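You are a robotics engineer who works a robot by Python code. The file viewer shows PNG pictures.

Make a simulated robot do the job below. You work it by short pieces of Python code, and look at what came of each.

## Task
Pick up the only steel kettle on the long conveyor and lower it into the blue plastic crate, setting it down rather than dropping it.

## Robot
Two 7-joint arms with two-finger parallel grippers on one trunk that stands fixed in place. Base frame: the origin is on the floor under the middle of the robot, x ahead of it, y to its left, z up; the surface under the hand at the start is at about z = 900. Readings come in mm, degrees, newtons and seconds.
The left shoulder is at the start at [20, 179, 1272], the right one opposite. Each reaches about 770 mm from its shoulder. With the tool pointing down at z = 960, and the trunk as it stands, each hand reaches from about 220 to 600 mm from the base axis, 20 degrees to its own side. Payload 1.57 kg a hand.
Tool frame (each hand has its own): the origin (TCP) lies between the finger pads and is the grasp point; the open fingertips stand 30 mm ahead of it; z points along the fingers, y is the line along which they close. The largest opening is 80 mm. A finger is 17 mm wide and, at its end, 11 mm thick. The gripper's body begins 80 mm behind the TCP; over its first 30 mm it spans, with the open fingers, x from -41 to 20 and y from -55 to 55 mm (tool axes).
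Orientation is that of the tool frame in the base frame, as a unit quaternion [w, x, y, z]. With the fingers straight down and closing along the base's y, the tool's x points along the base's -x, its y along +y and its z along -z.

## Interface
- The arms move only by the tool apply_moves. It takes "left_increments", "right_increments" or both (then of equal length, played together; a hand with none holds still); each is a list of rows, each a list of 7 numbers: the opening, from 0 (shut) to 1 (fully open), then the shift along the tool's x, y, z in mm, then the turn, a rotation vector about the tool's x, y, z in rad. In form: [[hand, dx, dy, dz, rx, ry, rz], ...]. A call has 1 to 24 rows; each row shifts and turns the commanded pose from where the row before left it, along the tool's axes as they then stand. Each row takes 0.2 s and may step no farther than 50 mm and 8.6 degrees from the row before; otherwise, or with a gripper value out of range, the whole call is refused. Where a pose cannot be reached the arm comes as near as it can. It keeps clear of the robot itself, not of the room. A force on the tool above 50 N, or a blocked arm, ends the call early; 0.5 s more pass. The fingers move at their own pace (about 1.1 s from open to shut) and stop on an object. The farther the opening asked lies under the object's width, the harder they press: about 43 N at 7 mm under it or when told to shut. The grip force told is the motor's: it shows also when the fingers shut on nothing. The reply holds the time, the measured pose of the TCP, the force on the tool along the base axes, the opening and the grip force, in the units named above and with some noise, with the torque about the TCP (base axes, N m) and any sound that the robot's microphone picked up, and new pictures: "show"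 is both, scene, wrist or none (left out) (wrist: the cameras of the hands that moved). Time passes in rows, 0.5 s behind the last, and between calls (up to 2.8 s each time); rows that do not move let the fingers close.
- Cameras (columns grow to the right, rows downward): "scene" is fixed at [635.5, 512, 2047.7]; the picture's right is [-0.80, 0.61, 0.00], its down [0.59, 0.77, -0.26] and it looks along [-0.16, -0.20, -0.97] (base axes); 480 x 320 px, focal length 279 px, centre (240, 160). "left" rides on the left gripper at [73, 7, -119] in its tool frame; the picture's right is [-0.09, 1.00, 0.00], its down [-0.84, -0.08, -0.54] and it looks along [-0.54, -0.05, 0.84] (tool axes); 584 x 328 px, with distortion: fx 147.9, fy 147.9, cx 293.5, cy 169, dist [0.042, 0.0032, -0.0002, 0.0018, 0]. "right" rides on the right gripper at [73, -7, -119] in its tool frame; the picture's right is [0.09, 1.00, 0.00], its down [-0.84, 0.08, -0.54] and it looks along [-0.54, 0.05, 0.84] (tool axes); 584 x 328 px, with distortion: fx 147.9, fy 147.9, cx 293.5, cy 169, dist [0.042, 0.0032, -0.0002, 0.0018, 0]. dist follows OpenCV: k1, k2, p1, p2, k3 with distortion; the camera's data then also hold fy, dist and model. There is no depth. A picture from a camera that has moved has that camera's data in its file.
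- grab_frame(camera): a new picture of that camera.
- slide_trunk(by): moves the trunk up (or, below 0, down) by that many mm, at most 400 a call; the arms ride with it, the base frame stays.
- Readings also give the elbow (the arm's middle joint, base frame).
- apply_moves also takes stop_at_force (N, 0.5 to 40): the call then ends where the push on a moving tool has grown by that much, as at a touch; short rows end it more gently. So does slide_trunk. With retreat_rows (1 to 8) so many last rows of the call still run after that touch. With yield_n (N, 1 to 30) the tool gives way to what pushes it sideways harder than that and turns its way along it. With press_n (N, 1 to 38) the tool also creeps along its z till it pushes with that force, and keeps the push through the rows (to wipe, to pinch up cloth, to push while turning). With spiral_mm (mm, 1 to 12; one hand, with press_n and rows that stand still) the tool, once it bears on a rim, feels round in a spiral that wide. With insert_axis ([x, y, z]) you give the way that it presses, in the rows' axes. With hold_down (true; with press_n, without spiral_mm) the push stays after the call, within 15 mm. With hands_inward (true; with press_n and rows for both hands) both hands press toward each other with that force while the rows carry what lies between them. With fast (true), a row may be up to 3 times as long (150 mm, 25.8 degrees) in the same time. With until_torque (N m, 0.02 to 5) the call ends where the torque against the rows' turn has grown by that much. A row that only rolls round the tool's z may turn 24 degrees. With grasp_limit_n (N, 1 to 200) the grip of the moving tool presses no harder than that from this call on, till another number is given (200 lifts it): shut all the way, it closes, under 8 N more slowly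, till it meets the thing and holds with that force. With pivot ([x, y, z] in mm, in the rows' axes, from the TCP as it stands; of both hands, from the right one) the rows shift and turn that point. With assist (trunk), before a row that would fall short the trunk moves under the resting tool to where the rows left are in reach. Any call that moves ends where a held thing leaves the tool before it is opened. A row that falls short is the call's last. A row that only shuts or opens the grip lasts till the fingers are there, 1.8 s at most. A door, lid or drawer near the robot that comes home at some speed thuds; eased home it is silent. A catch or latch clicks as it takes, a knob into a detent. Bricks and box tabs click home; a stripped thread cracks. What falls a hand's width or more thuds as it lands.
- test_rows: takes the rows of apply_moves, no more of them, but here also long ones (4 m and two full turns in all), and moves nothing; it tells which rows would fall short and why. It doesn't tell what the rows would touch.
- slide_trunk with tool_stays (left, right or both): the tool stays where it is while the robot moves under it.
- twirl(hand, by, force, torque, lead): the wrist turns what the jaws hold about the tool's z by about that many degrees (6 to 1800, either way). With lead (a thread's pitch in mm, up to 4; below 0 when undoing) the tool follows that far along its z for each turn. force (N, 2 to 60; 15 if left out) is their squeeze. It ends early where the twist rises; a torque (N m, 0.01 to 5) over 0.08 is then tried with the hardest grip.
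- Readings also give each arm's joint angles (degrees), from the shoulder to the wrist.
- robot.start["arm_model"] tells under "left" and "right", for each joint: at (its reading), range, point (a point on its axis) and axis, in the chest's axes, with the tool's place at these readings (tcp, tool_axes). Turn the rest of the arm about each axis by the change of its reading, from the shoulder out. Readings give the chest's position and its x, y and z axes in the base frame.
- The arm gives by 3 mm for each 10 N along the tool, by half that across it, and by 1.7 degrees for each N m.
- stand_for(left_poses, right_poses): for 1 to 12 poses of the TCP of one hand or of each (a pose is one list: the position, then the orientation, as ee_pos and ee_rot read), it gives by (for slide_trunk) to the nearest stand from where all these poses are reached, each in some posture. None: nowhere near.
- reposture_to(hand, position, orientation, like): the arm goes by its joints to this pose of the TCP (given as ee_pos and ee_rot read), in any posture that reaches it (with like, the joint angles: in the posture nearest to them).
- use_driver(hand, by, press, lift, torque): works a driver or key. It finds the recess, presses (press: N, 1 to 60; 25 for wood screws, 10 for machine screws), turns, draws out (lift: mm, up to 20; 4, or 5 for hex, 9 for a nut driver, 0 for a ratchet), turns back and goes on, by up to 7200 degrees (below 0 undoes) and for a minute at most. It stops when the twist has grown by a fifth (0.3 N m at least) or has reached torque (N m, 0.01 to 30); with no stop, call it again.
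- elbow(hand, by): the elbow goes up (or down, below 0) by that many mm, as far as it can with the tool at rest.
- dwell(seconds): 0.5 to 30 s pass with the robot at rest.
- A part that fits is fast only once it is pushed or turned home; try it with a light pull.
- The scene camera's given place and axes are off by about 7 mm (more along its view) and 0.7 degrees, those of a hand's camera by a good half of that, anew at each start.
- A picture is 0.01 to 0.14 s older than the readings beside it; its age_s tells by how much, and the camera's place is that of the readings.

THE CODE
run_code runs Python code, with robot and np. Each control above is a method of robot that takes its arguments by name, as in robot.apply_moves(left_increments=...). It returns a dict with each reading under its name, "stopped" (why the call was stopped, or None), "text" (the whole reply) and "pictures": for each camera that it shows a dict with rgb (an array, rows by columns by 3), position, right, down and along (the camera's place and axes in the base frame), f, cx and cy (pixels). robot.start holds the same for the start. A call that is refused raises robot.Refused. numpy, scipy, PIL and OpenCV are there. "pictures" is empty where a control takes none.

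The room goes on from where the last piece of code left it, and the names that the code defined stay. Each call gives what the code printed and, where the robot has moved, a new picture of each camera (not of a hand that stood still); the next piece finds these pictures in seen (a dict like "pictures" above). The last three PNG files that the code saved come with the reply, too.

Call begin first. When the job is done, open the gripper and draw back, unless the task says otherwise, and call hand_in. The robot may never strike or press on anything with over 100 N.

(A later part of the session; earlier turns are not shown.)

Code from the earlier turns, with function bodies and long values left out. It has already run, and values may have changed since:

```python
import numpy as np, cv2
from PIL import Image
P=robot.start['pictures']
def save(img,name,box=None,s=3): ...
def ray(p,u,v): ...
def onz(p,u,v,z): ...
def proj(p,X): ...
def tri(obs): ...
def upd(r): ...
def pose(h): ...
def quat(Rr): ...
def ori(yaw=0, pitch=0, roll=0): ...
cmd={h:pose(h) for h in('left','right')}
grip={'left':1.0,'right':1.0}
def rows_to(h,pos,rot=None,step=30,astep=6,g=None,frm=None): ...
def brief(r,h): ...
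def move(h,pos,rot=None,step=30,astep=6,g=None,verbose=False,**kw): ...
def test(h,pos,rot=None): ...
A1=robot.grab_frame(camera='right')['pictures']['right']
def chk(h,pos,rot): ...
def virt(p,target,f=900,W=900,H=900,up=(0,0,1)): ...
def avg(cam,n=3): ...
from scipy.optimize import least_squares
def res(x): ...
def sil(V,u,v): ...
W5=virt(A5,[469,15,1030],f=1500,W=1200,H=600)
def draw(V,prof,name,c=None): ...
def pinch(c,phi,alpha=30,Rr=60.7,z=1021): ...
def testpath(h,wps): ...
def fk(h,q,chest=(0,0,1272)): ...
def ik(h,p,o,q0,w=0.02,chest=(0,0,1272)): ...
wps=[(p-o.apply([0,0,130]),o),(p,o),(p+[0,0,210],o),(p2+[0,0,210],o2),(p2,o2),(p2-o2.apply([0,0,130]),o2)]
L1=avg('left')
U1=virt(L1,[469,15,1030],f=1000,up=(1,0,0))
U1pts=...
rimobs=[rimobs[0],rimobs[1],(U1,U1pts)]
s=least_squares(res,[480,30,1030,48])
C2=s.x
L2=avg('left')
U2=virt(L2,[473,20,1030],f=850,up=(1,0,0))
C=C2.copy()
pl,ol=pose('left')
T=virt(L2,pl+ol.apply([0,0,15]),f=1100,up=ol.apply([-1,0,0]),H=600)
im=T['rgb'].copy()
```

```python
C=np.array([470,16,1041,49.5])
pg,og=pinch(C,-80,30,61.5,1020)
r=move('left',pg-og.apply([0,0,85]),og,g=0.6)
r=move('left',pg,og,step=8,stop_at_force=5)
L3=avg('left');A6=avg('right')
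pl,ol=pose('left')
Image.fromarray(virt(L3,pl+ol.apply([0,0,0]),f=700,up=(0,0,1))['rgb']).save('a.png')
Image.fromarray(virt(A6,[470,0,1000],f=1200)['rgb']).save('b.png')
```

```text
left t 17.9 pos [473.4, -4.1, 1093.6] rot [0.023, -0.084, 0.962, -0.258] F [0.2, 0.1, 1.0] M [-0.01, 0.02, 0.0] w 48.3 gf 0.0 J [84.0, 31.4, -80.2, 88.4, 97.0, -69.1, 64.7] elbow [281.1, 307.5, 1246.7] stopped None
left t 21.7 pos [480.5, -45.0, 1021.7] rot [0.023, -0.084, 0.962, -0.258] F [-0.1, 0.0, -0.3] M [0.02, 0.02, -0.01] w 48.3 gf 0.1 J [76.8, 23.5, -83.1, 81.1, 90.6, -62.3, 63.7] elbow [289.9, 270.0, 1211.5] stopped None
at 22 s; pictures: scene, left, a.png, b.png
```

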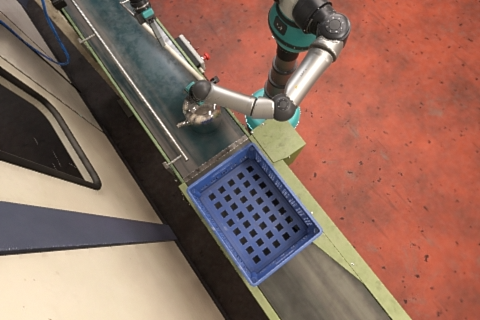

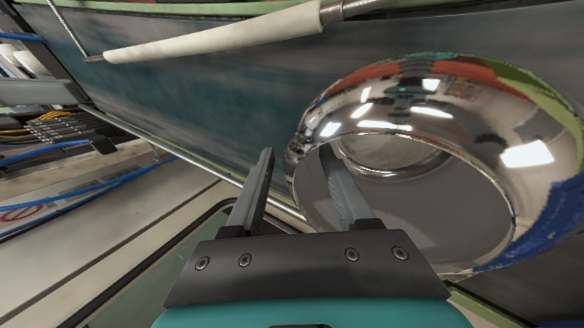

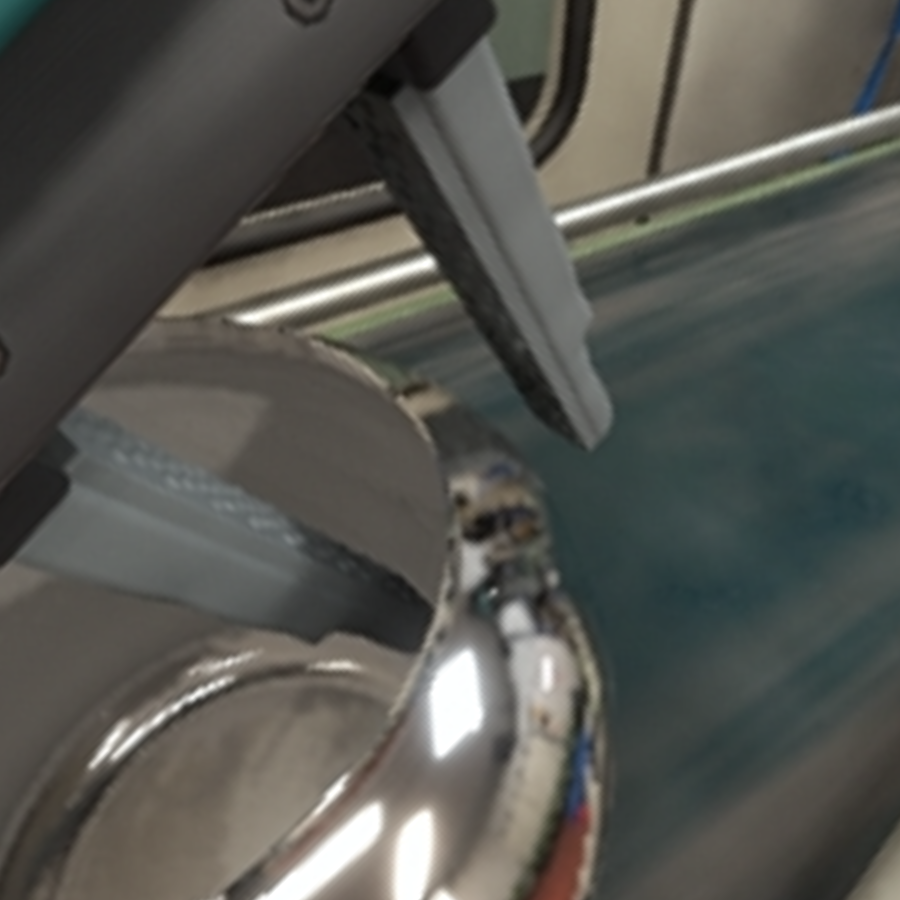

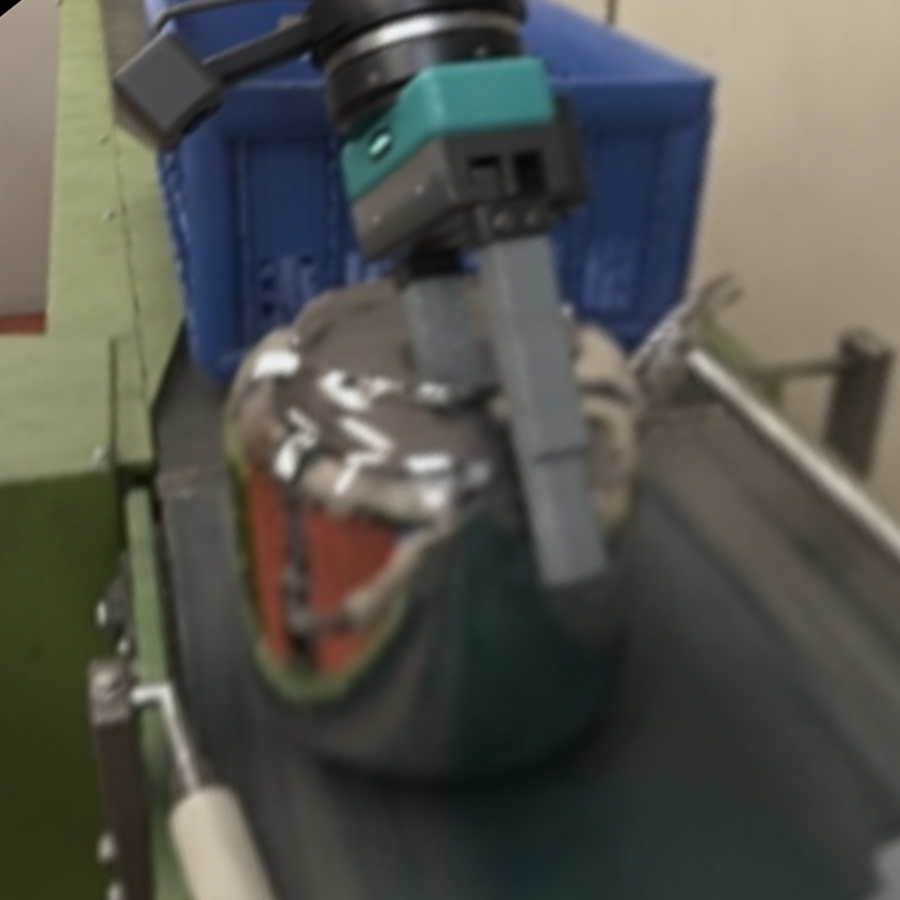

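```python
def setgrip(h,g,n=3,**kw):
    grip[h]=g
    r=upd(robot.apply_moves(**{h+'_increments':[[g,0,0,0,0,0,0]]*n},**kw));brief(r,h)
    if 'sound' in r['text'] or 'heard' in r['text']: print(r['text'])
    return r
for g in (0.4,0.3,0.24,0.19):
    r=setgrip('left',g)
    if np.linalg.norm(r['left_wrist_force'])>6: break
```

```text
left t 22.7 pos [480.4, -44.9, 1021.6] rot [0.023, -0.084, 0.962, -0.258] F [-0.7, 0.5, 0.2] M [-0.03, 0.04, -0.02] w 31.9 gf 0.1 J [76.8, 23.5, -83.1, 81.2, 90.6, -62.3, 63.7] elbow [289.9, 270.0, 1211.5] stopped None
left t 23.7 pos [480.5, -45.3, 1022.0] rot [0.022, -0.083, 0.962, -0.258] F [1.7, -1.3, 0.9] M [0.01, -0.02, 0.03] w 24.0 gf 0.4 J [76.9, 23.5, -83.1, 81.1, 90.6, -62.3, 63.7] elbow [290.5, 271.3, 1210.9] stopped None
left t 24.7 pos [479.4, -46.5, 1022.5] rot [0.024, -0.083, 0.963, -0.256] F [1.0, -2.8, 2.2] M [0.16, 0.01, -0.06] w 20.5 gf 6.2 J [77.1, 23.2, -83.1, 81.0, 90.6, -62.6, 63.8] elbow [291.7, 268.6, 1209.3] stopped None
left t 25.7 pos [481.0, -44.4, 1024.8] rot [0.026, -0.077, 0.966, -0.247] F [2.1, -1.7, 6.2] M [0.76, -0.06, -0.2] w 18.6 gf 20.6 J [77.7, 22.9, -83.3, 80.8, 90.4, -63.4, 63.7] elbow [295.6, 266.5, 1212.5] stopped None
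at 26 s; pictures: scene, left
```

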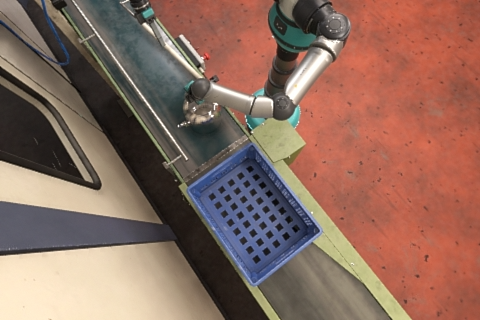

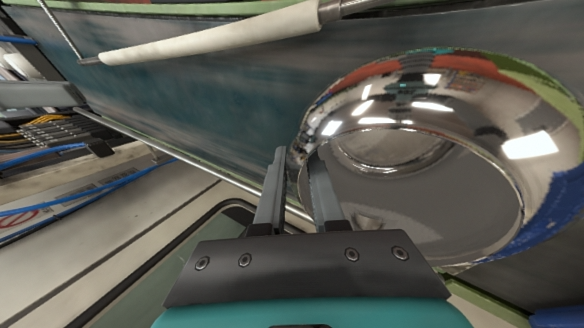

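```python
r=move('left',pg+[0,0,2],ori(10,0,-27),astep=1)
r=setgrip('left',0.12,4)
```

```text
left t 27.0 pos [479.5, -46.4, 1024.4] rot [0.024, -0.083, 0.97, -0.226] F [1.5, -2.3, 4.4] M [0.46, -0.08, -0.15] w 16.8 gf 11.4 J [78.9, 21.3, -84.3, 79.7, 89.6, -65.4, 65.4] elbow [295.1, 259.5, 1218.3] stopped None
left t 28.2 pos [482.1, -43.8, 1025.6] rot [0.025, -0.081, 0.971, -0.223] F [1.3, 0.2, 5.1] M [0.7, -0.17, -0.13] w 15.5 gf 43.4 J [79.1, 21.2, -84.3, 79.4, 89.7, -65.8, 65.0] elbow [296.1, 260.3, 1218.5] stopped None
at 28 s; pictures: scene
```

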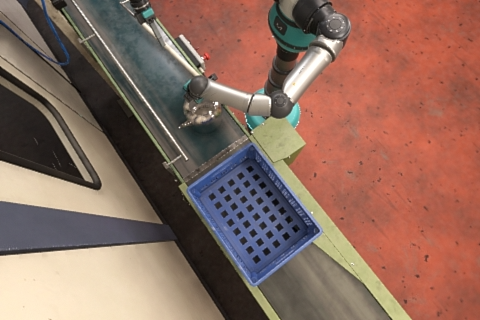

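```python
r=move('left',pg+[0,0,6],ori(10,0,-25),astep=1,g=0.0)
r=move('left',pg+[0,0,40],ori(10,0,-25),step=5)
r=upd(robot.dwell(seconds=1.0));print(r['text'])
L4=avg('left');A7=avg('right')
V7=virt(A7,[470,10,1010],f=1200)
Image.fromarray(V7['rgb']).save('b.png')
```

```text
left t 29.1 pos [480.3, -44.9, 1025.0] rot [0.019, -0.085, 0.972, -0.217] F [-0.1, 0.4, -4.1] M [-0.25, -0.04, -0.01] w 15.5 gf 43.5 J [79.3, 20.8, -84.4, 79.1, 89.9, -66.6, 65.7] elbow [297.2, 256.9, 1220.7] stopped None
left t 30.9 pos [481.2, -44.4, 1060.3] rot [0.018, -0.085, 0.972, -0.217] F [0.1, -0.1, -4.0] M [-0.22, 0.0, 0.04] w 15.4 gf 43.0 J [82.3, 20.9, -83.0, 79.6, 92.1, -69.6, 66.5] elbow [299.5, 257.8, 1240.5] stopped None
clock: 31.9
left_ee_pos: [481.2, -44.2, 1060.1]
left_ee_rot: [0.018, -0.085, 0.972, -0.217]
left_wrist_force: [0.9, -0.1, -3.7]
left_mean force: [-0.11, 0.11, -4.13]
left_moment: [-0.23, -0.02, -0.01]
left_width: 15.4
left_gripper_force: 43.1
left_joint angles: [82.3, 21.0, -83.0, 79.6, 92.0, -69.6, 66.5]
left_elbow: [299.5, 257.8, 1240.5]
right_ee_pos: [449.3, -288.9, 1099.1]
right_ee_rot: [-0.002, 0.003, 0.972, 0.234]
right_wrist_force: [0.1, 0.1, 0.8]
right_mean force: [-0.13, 0.25, -0.04]
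right_moment: [0.0, 0.02, 0.02]
right_width: 3.2
right_gripper_force: 0.1
right_joint angles: [82.9, 61.5, -76.7, 76.2, -68.8, 89.2, -164.5]
right_elbow: [181.7, -420.3, 1259.0]
trunk travel left (down, up): [-325.0, 245.0]
chest position: [-0.1, -0.1, 1275.2]
chest axes: [[1.0, 0.0, -0.0002], [0.0, 1.0, 0.0], [0.0002, 0.0, 1.0]]
at 32 s; pictures: scene, left, b.png
```

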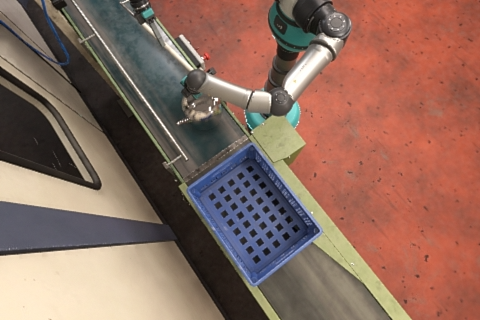

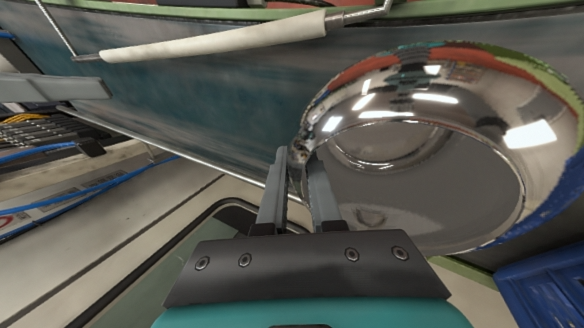

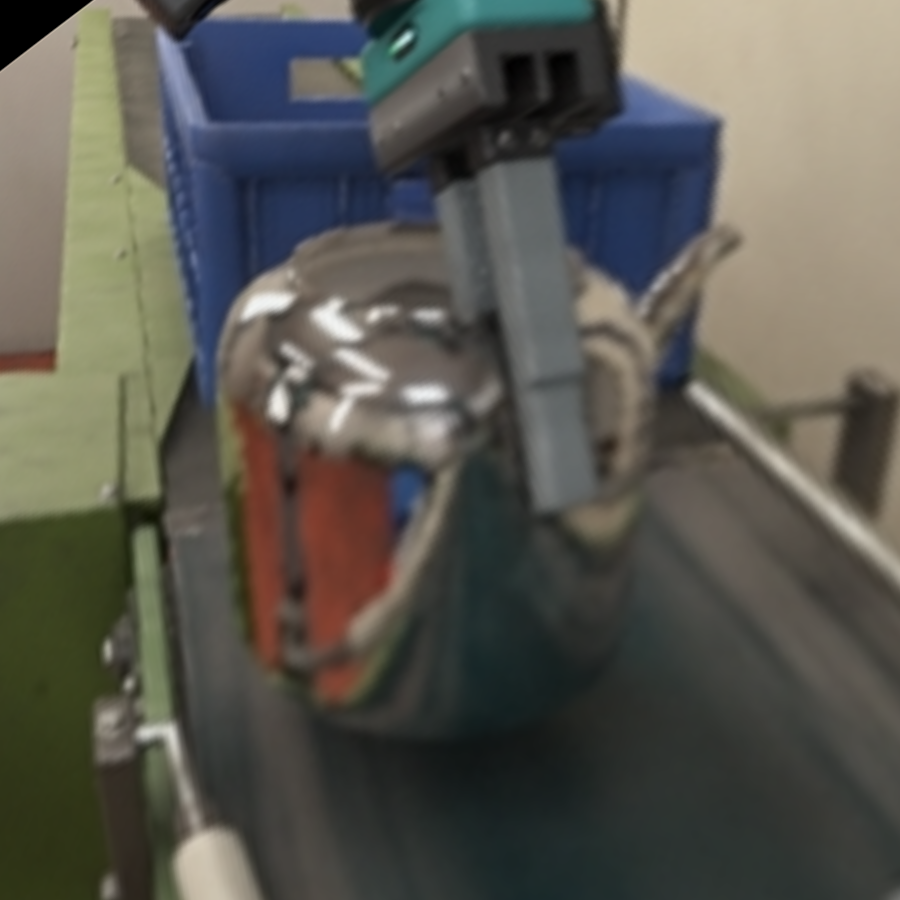

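```python
X3=virt(L3,[470,16,1041],f=800,up=(1,0,0))
X4=virt(L4,[470,16,1077],f=800,up=(1,0,0))
draw(X3,[(49.5,1041)],'a.png')
draw(X4,[(49.5,1077)],'b.png')
draw(V7,[(49.5,1077),(73,1035),(73,945),(67,936)],'c.png')
```

```text
at 32 s; pictures: a.png, b.png, c.png
```

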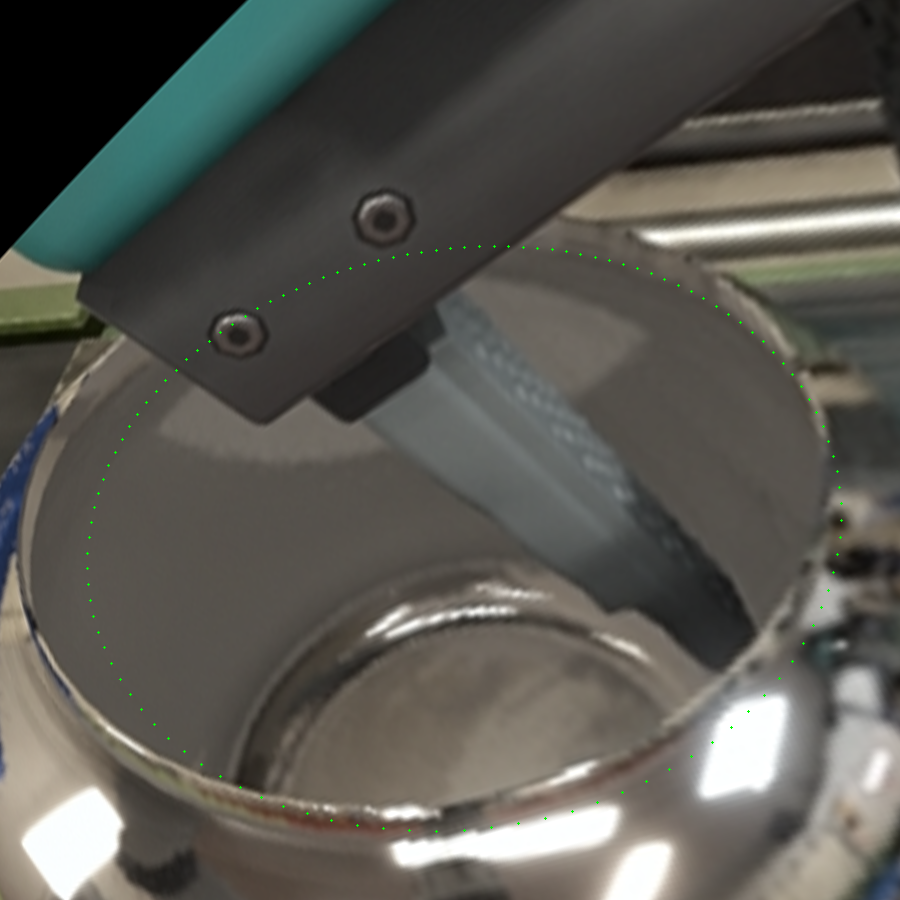

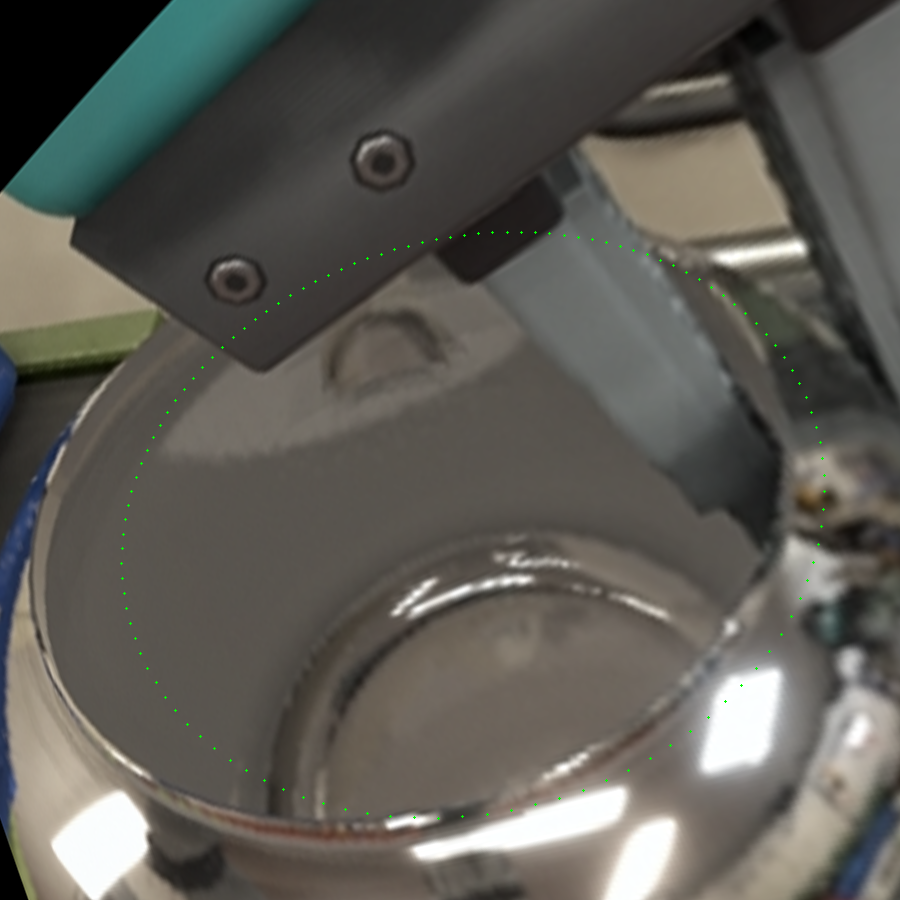

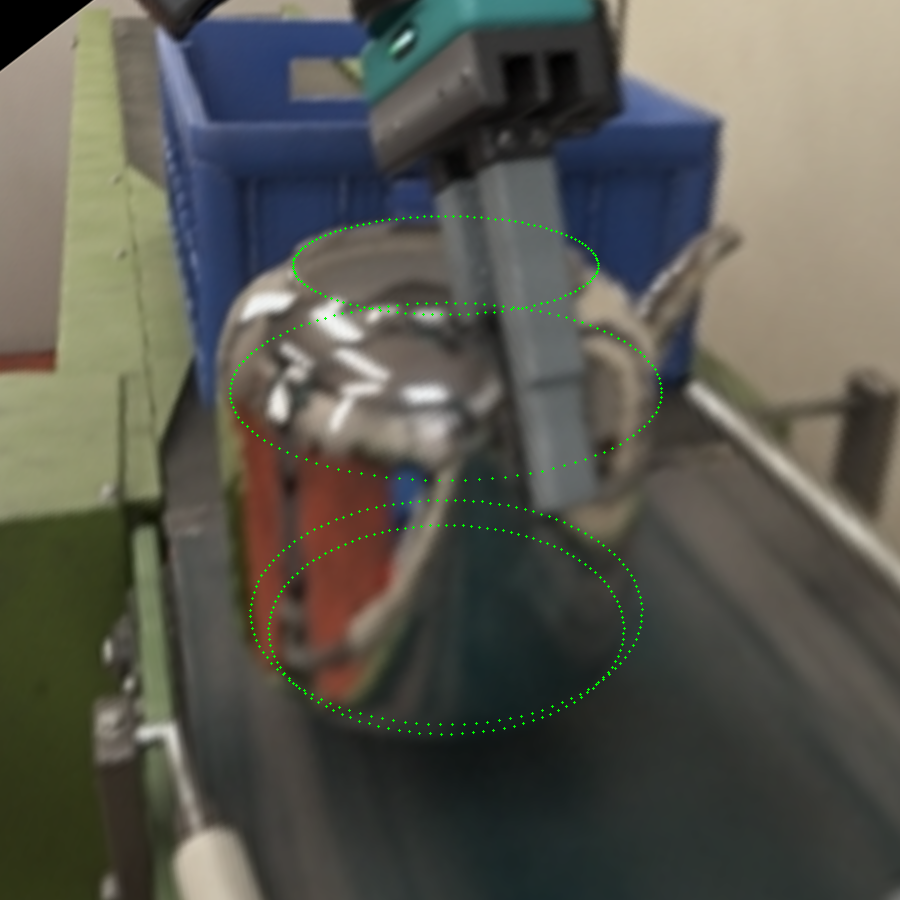

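```python
def fitrim(V,pts,c0,Rr=50.5):
    def f(x):
        n=np.array([x[3],x[4],1]);n/=np.linalg.norm(n);out=[]
        for u,v in pts:
            o,d=ray(V,u,v);X=o+d*((x[:3]-o)@n)/(d@n);out.append(np.linalg.norm(X-x[:3])-Rr)
        return out
    s=least_squares(f,[*c0,0,0]);return s.x[:3].round(1),np.degrees(s.x[3:]).round(1),np.abs(s.fun).max().round(1)
print(fitrim(X3,[(100,365),(45,440),(18,550),(45,660),(120,742),(240,795),(400,813),(570,772),(690,705),(790,600),(830,480),(815,400),(740,290),(650,237)],[470,16,1041]))
print(fitrim(X4,[(140,345),(75,420),(30,560),(50,670),(120,765),(240,815),(400,823),(570,765),(680,690),(770,555),(785,460),(720,295),(660,245)],[470,16,1077]))
oc=ori(10,0,-25)
r=move('left',[pg[0],pg[1],1240],oc,step=15)
p2,o2=pinch((535,455),-5,25,61.5,1240)
print(p2)
testpath('left',[(p2,o2),(p2-[0,0,220],o2),(p2-[0,0,220]-o2.apply([0,0,140]),o2)])
```

```text
(array([ 470.1,   20.5, 1048.8]), array([0.6, 1. ]), np.float64(0.3))
(array([ 468.1,   23.2, 1085.6]), array([1.2, 0.8]), np.float64(0.4))
left t 34.7 pos [480.7, -45.1, 1241.1] rot [0.018, -0.085, 0.972, -0.217] F [1.0, 0.4, -3.2] M [-0.24, -0.05, 0.04] w 15.4 gf 42.5 J [101.2, 16.1, -74.6, 69.5, 104.2, -87.9, 67.4] elbow [299.7, 233.7, 1334.1] stopped None
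[ 596.26597393  449.63992182 1240.        ]
6 left hand would fall short: row 3, 4 (row 3: the arm is stretched; short by 41.0 mm and 6.0 degrees; another posture of the arm reaches the last pose; with assist the robot looks for a place from which the rows are in reach)
at 35 s; pictures: scene, left
```

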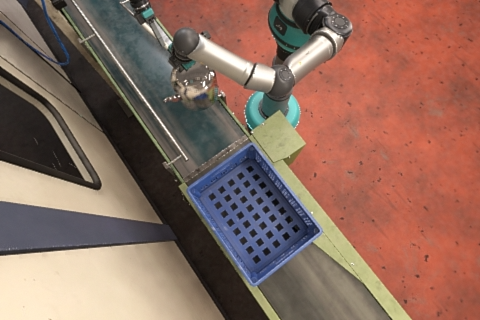

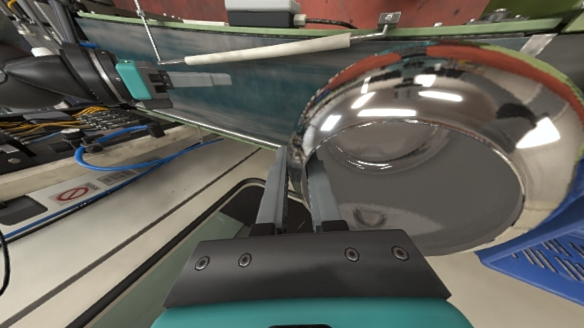

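```python
for c,phi in [((530,425),0),((525,415),5),((520,410),5)]:
    p2,o2=pinch(c,phi,25,61.5,1240)
    q,e=ik('left',p2,o2,np.array([105,43,-85,29,94,-80,66.]));print(c,q.round(),round(e,1),ik('left',p2,o2,q,chest=(0,0,1342))[0].round())
    testpath('left',[(p2,o2),(p2-[0,0,220],o2),(p2-[0,0,220]-o2.apply([0,0,140]),o2)])
```

```text
(530, 425) [108.  31. -88.  12.  91. -84.  70.] 1.3 [100.  44. -89.  37.  91. -76.  82.]
6 every row is in reach
(525, 415) [108.  40. -89.  31.  88. -83.  86.] 0.0 [100.  47. -90.  45.  88. -75.  93.]
6 every row is in reach
(520, 410) [108.  43. -89.  37.  88. -84.  90.] 0.0 [101.  49. -90.  49.  88. -76.  95.]
6 every row is in reach
at 35 s; pictures: scene
```

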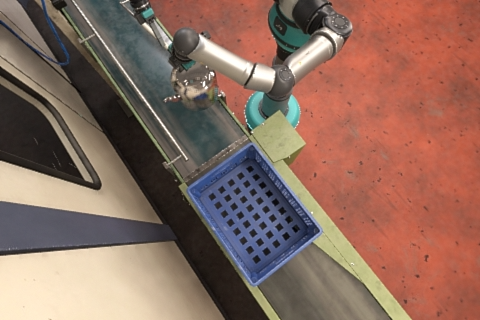

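```python
p2,o2=pinch((526,417),5,25,61.5,1240)
if chk('left',p2,o2):
    r=move('left',p2,o2,step=21,astep=3.7)
    r=upd(robot.dwell(seconds=0.5));print(r['left_mean force'])
    S2=avg('scene');save(S2['rgb'],'a.png',(160,100,360,300),5)
    A8=avg('right');Image.fromarray(virt(A8,[540,400,1080],f=1400)['rgb']).save('b.png')
```

```text
left t 40.4 pos [586.9, 423.2, 1239.9] rot [-0.16, 0.719, -0.66, 0.146] F [0.0, 0.3, -3.9] M [0.0, -0.22, -0.02] w 15.4 gf 43.1 J [105.0, 39.7, -79.0, 31.0, 79.9, -85.5, 85.5] elbow [250.5, 345.5, 1343.9] stopped None
[-0.08, 0.25, -3.74]
at 41 s; pictures: scene, left, a.png, b.png
```

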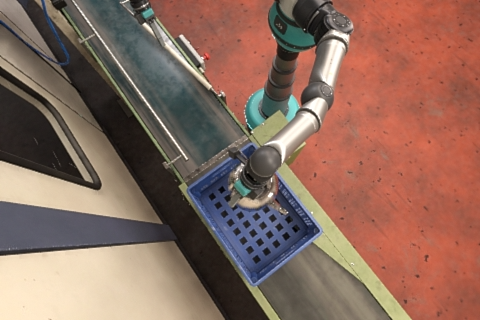

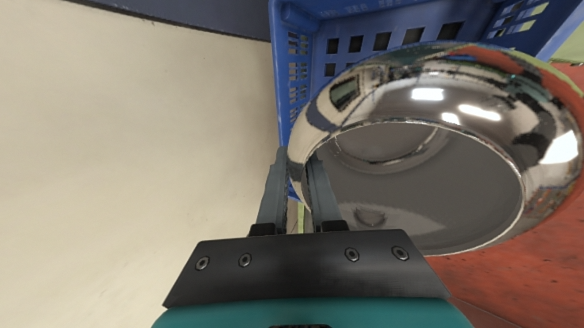

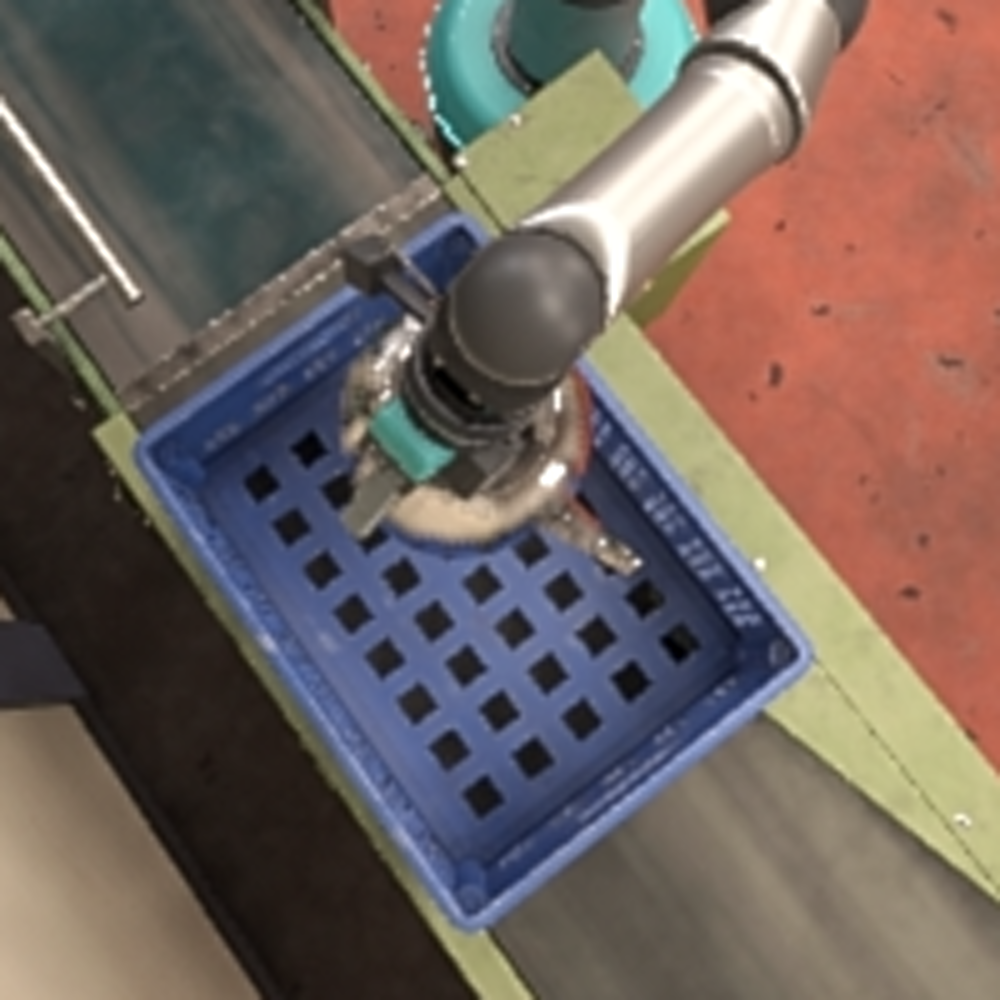

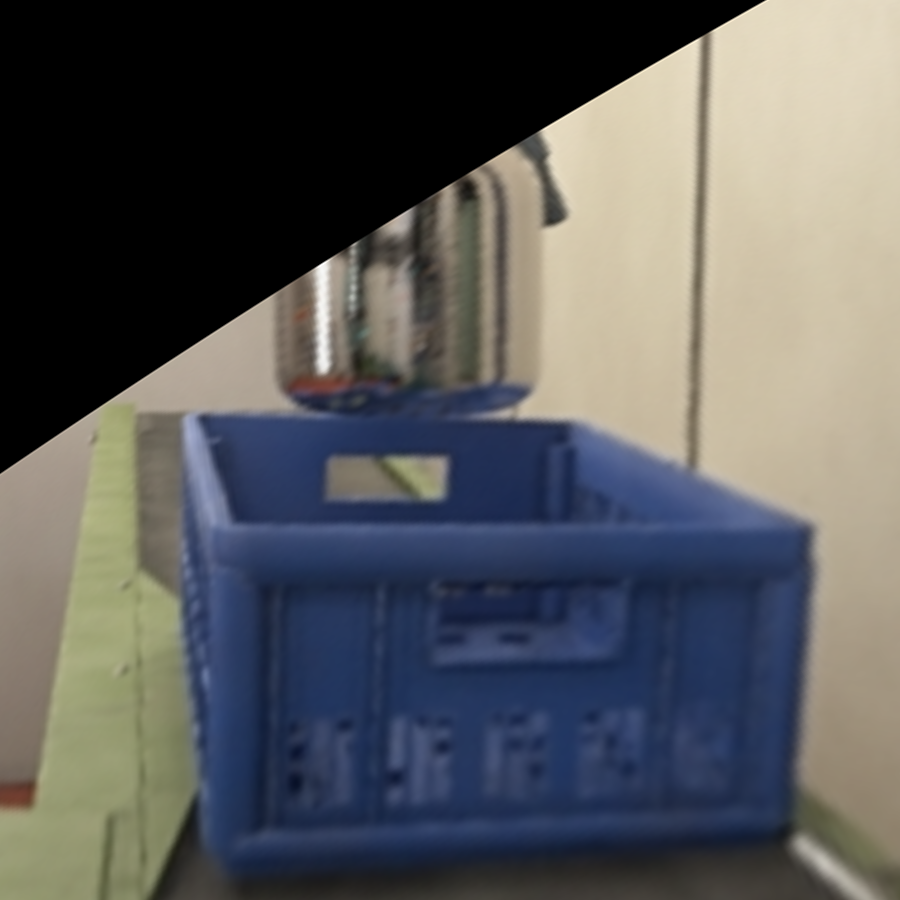

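```python
p3,_=pinch((536,437),5,25,61.5,1150)
if chk('left',p3,o2):
    r=move('left',p3,o2,step=12)
    r=move('left',[p3[0],p3[1],1075],o2,step=8,stop_at_force=4)
    r=upd(robot.dwell(seconds=0.5));print(r['left_mean force'])
```

```text
left t 43.0 pos [596.2, 442.0, 1149.9] rot [-0.16, 0.719, -0.66, 0.146] F [-0.3, -0.8, -4.5] M [-0.01, -0.24, 0.0] w 15.4 gf 43.2 J [93.7, 42.0, -76.1, 31.2, 80.1, -75.9, 83.2] elbow [254.7, 352.2, 1296.3] stopped None
left t 46.6 pos [595.8, 443.1, 1074.4] rot [-0.16, 0.719, -0.66, 0.146] F [0.0, -0.4, -4.0] M [-0.01, -0.23, 0.0] w 15.4 gf 43.1 J [83.6, 44.1, -74.1, 35.5, 80.0, -68.0, 85.1] elbow [245.6, 361.0, 1256.9] stopped None
[0.06, -0.12, -3.75]
at 47 s; pictures: scene, left
```

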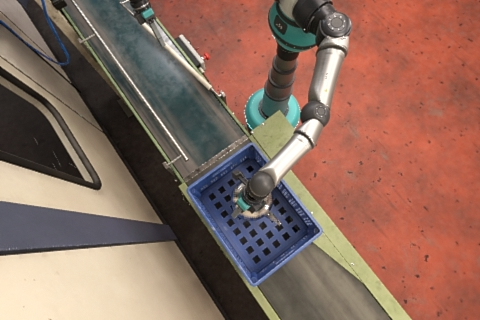

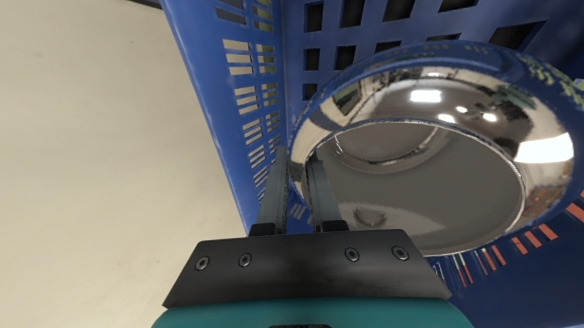

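```python
r=move('left',[p3[0],p3[1],1045],o2,step=4,stop_at_force=3)
if not r['stopped']:
    r=move('left',[p3[0],p3[1],1010],o2,step=1.5,stop_at_force=3,verbose=True)
r=upd(robot.dwell(seconds=0.7));print(r['left_mean force'],r['left_moment'],r['left_ee_pos'])
```

```text
left t 49.5 pos [596.3, 442.6, 1045.4] rot [-0.16, 0.719, -0.66, 0.145] F [0.1, -1.1, -4.2] M [-0.02, -0.17, 0.0] w 15.4 gf 42.5 J [80.2, 43.4, -73.2, 34.2, 80.0, -65.0, 84.2] elbow [247.9, 357.8, 1240.5] stopped stopped in row 8 (left hand): the force on the tool changed by as much as was asked; the commanded pose now lies on the row's line, as far along as the tool got
[0.15, 0.49, -3.23] [0.05, -0.22, -0.01] [596.5, 442.3, 1045.3]
at 50 s; pictures: scene, left
```

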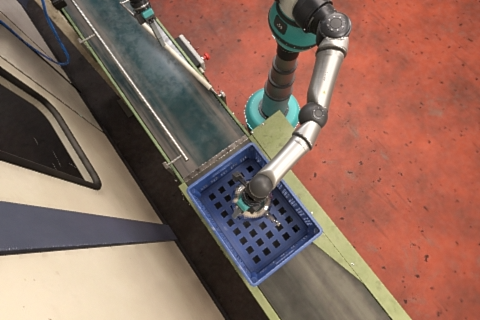

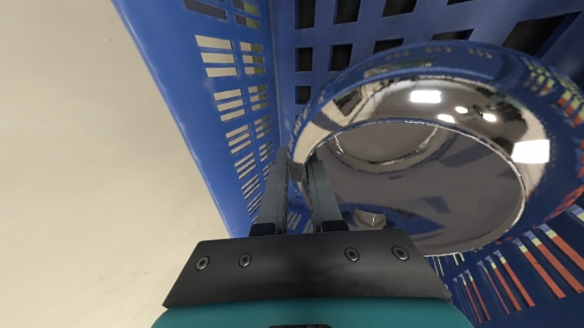

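```python
cmd['left']=(cmd['left'][0],pose('left')[1])
for i in range(8):
    pz=cmd['left'][0]-[0,0,1.0]
    rows,end=rows_to('left',pz,None)
    r=upd(robot.apply_moves(left_increments=rows+[[0.0,0,0,0,0,0,0]]*4));cmd['left']=end
    print(r['left_ee_pos'],r['left_mean force'],r['left_moment'],r['left_width'],r['stopped'])
    if r['left_mean force'][2]>-0.5 or r['stopped']: break
```

```text
[595.9, 442.4, 1045.4] [0.43, 0.0, -3.15] [0.0, -0.17, 0.03] 15.4 None
[595.5, 441.3, 1045.7] [1.15, 0.25, -1.25] [0.13, -0.11, -0.07] 15.4 None
[595.3, 441.4, 1045.2] [1.68, 0.06, 0.74] [0.1, 0.08, 0.02] 15.4 None
at 54 s; pictures: scene
```

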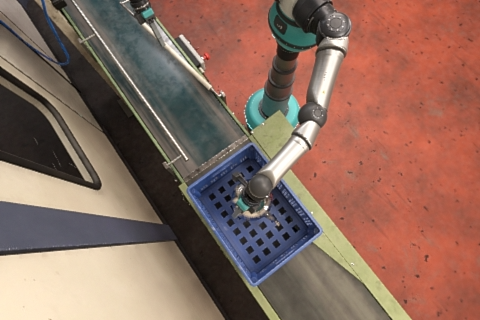

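```python
L6=avg('left');S3=avg('scene')
def ortho(p,z,x0=380,x1=720,y0=250,y1=700,s=2):
    xs=np.arange(x1,x0,-1/s);ys=np.arange(y1,y0,-1/s)
    Y,X=np.meshgrid(ys,xs)
    Pn=np.stack([X,Y,z+0*X],-1).reshape(-1,3)
    uv=proj(p,Pn).reshape(*X.shape,2).astype(np.float32)
    ok=(((Pn-p['position'])@p['along'])>30).reshape(X.shape)
    return cv2.remap(p['rgb'],uv[...,0],uv[...,1],cv2.INTER_CUBIC)*ok[...,None].astype(np.uint8)
Image.fromarray(ortho(P['scene'],921)).save('a.png')
Image.fromarray(np.clip(ortho(L6,921)*1.8,0,255).astype(np.uint8)).save('b.png')
Image.fromarray(np.clip(ortho(A1,921)*1.4,0,255).astype(np.uint8)).save('c.png')
```

```text
at 54 s; pictures: a.png, b.png, c.png
```

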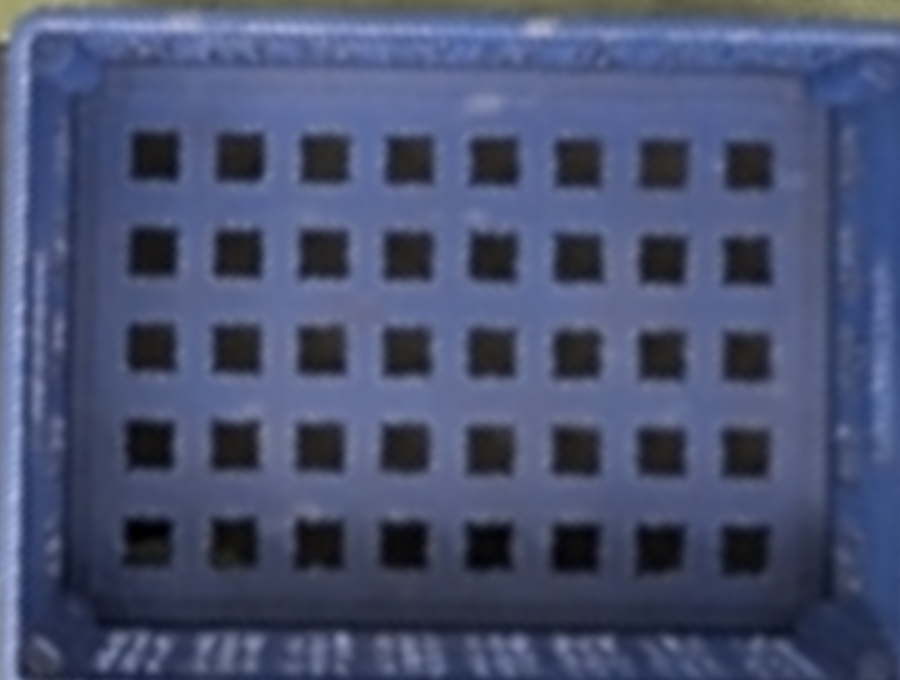

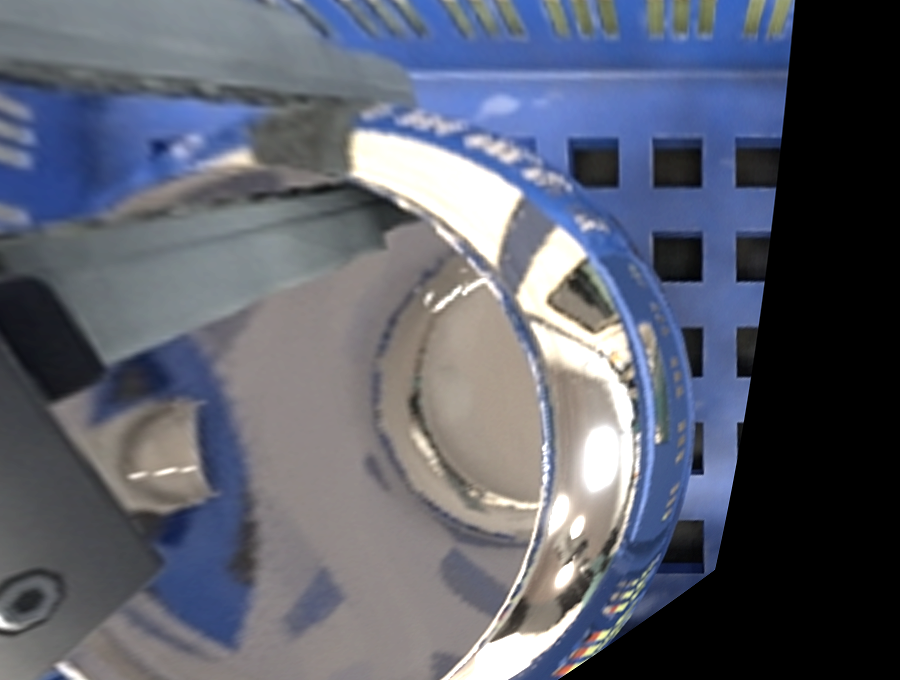

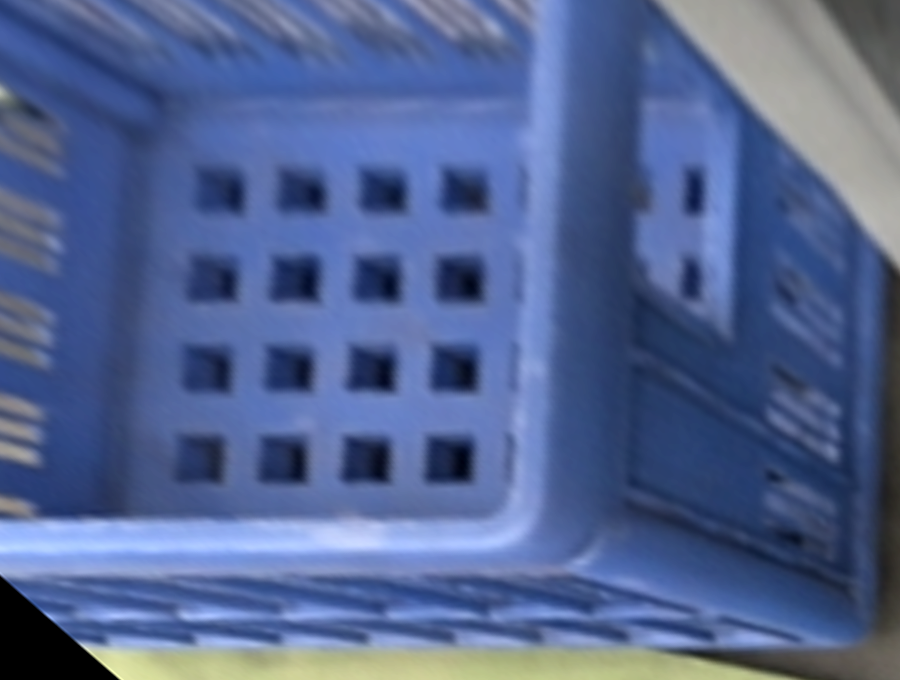

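```python
for g in (0.14,0.18,0.22,0.27,0.34,0.45,0.58):
    r=setgrip('left',g,2)
print(r['text'])
```

```text
left t 55.5 pos [596.5, 443.3, 1044.4] rot [-0.159, 0.721, -0.66, 0.142] F [-0.2, -0.4, -2.4] M [0.03, -0.11, 0.04] w 15.6 gf 26.1 J [80.4, 42.7, -73.2, 33.0, 79.8, -65.2, 83.9] elbow [247.4, 357.2, 1244.0] stopped None
left t 56.0 pos [596.0, 443.7, 1045.3] rot [-0.16, 0.72, -0.659, 0.145] F [0.2, -0.8, -0.5] M [0.06, 0.01, 0.0] w 15.9 gf 9.2 J [80.2, 43.1, -73.0, 33.6, 79.9, -64.9, 84.0] elbow [246.0, 358.7, 1245.3] stopped None
left t 57.0 pos [596.5, 443.5, 1045.2] rot [-0.16, 0.721, -0.658, 0.144] F [0.7, -0.2, 0.9] M [0.01, -0.02, -0.02] w 17.5 gf 0.9 J [80.2, 42.9, -72.9, 33.3, 79.9, -64.9, 83.9] elbow [251.4, 358.1, 1243.2] stopped None
left t 57.5 pos [597.1, 443.0, 1045.3] rot [-0.16, 0.72, -0.659, 0.146] F [-0.1, 0.5, 0.2] M [0.01, 0.02, 0.03] w 21.6 gf 0.0 J [80.1, 43.1, -72.9, 33.6, 79.8, -64.8, 84.1] elbow [249.0, 357.3, 1243.9] stopped None
left t 58.4 pos [597.2, 442.9, 1045.4] rot [-0.16, 0.72, -0.659, 0.146] F [0.7, 0.2, -0.8] M [0.0, 0.01, 0.0] w 28.0 gf 0.0 J [80.1, 43.0, -72.9, 33.6, 79.8, -64.8, 84.1] elbow [249.0, 357.3, 1243.9] stopped None
left t 59.1 pos [597.2, 442.9, 1045.3] rot [-0.16, 0.72, -0.659, 0.146] F [-0.6, 0.1, 0.2] M [0.0, 0.01, -0.01] w 35.7 gf 0.1 J [80.1, 43.0, -72.9, 33.6, 79.8, -64.8, 84.1] elbow [249.0, 357.3, 1243.9] stopped None
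left t 60.0 pos [597.2, 442.9, 1045.3] rot [-0.16, 0.72, -0.659, 0.146] F [-0.2, 0.1, 0.5] M [0.0, 0.05, 0.0] w 46.5 gf 0.0 J [80.1, 43.0, -72.9, 33.6, 79.8, -64.8, 84.1] elbow [249.0, 357.3, 1243.9] stopped None
clock: 60.0
left_ee_pos: [597.2, 442.9, 1045.3]
left_ee_rot: [-0.16, 0.72, -0.659, 0.146]
left_wrist_force: [-0.2, 0.1, 0.5]
left_mean force: [-0.1, -0.16, -0.04]
left_moment: [0.0, 0.05, 0.0]
left_width: 46.5
left_gripper_force: 0.0
left_joint angles: [80.1, 43.0, -72.9, 33.6, 79.8, -64.8, 84.1]
left_elbow: [249.0, 357.3, 1243.9]
right_ee_pos: [449.1, -288.9, 1099.2]
right_ee_rot: [-0.002, 0.003, 0.972, 0.234]
right_wrist_force: [0.9, 0.0, -0.1]
right_mean force: [-0.23, 0.0, -0.09]
right_moment: [0.01, -0.01, 0.03]
right_width: 3.2
right_gripper_force: 0.0
right_joint angles: [82.9, 61.5, -76.7, 76.2, -68.8, 89.2, -164.5]
right_elbow: [179.7, -422.6, 1260.2]
left joints allow a turn about the tool's z of: [250.0, -90.0]
trunk travel left (down, up): [-328.0, 242.0]
chest position: [-0.2, -0.3, 1273.6]
chest axes: [[1.0, 0.0, 0.0], [0.0, 1.0, 0.0], [0.0, 0.0, 1.0]]
at 60 s; pictures: scene, left
```

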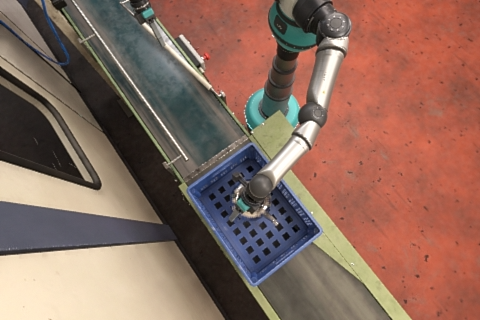

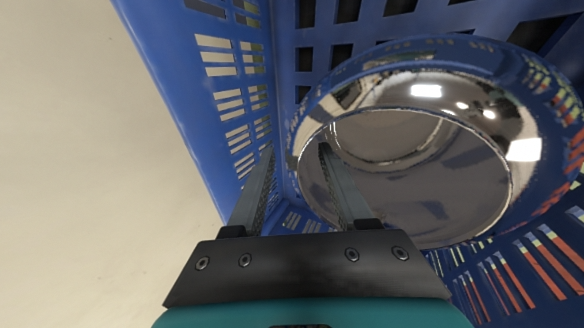

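```python
pl,ol=cmd['left']
r=move('left',pl-ol.apply([0,0,100]),ol,step=8,stop_at_force=4)
if not r['stopped']:
    L7=avg('left')
    tgt=(np.array([470,380,1270.]),ori(60,0,-10))
    mid=pl-ol.apply([0,0,170])
    r=move('left',mid,ol,step=20,g=1.0)
    if chk('left',*tgt): r=move('left',*tgt,step=20,astep=5)
    if chk('right',[420,-290,1230],ori(0,0,10)): r=move('right',[420,-290,1230],ori(0,0,10),g=1.0)
    r=upd(robot.dwell(seconds=2))
    L8=avg('left');S4=avg('scene')
    Image.fromarray(virt(L8,[535,450,1000],f=900,up=(0,0,1))['rgb']).save('a.png')
    save(np.hstack([P['scene']['rgb'][60:300,150:340],S4['rgb'][60:300,150:340]]),'b.png',s=4)
```

```text
left t 64.5 pos [554.4, 439.0, 1133.3] rot [-0.16, 0.72, -0.659, 0.146] F [0.3, -0.8, -0.3] M [-0.01, -0.01, -0.02] w 46.5 gf 0.0 J [86.1, 56.5, -70.9, 59.0, 77.0, -77.6, 96.1] elbow [203.7, 406.3, 1271.5] stopped None
left t 65.8 pos [523.9, 437.6, 1196.6] rot [-0.161, 0.721, -0.658, 0.145] F [-0.1, -0.9, -0.6] M [0.01, 0.01, -0.01] w 79.6 gf 0.1 J [93.1, 60.9, -70.0, 66.5, 77.9, -86.8, 98.8] elbow [184.1, 420.3, 1293.1] stopped None
left t 67.8 pos [471.4, 381.7, 1271.6] rot [0.043, -0.498, 0.863, -0.077] F [0.3, 0.9, -0.7] M [0.03, -0.04, -0.01] w 79.6 gf 0.1 J [107.8, 52.3, -73.8, 57.6, 87.5, -112.3, 67.0] elbow [210.7, 393.4, 1339.8] stopped None
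right t 69.4 pos [420.5, -289.8, 1230.7] rot [-0.003, 0.004, 0.996, 0.088] F [0.3, 0.6, -0.3] M [0.03, -0.01, 0.01] w 79.9 gf 0.1 J [101.5, 57.6, -74.1, 83.0, -76.8, 111.4, -148.5] elbow [195.5, -409.8, 1319.2] stopped None
at 71 s; pictures: scene, right, left, a.png, b.png
```

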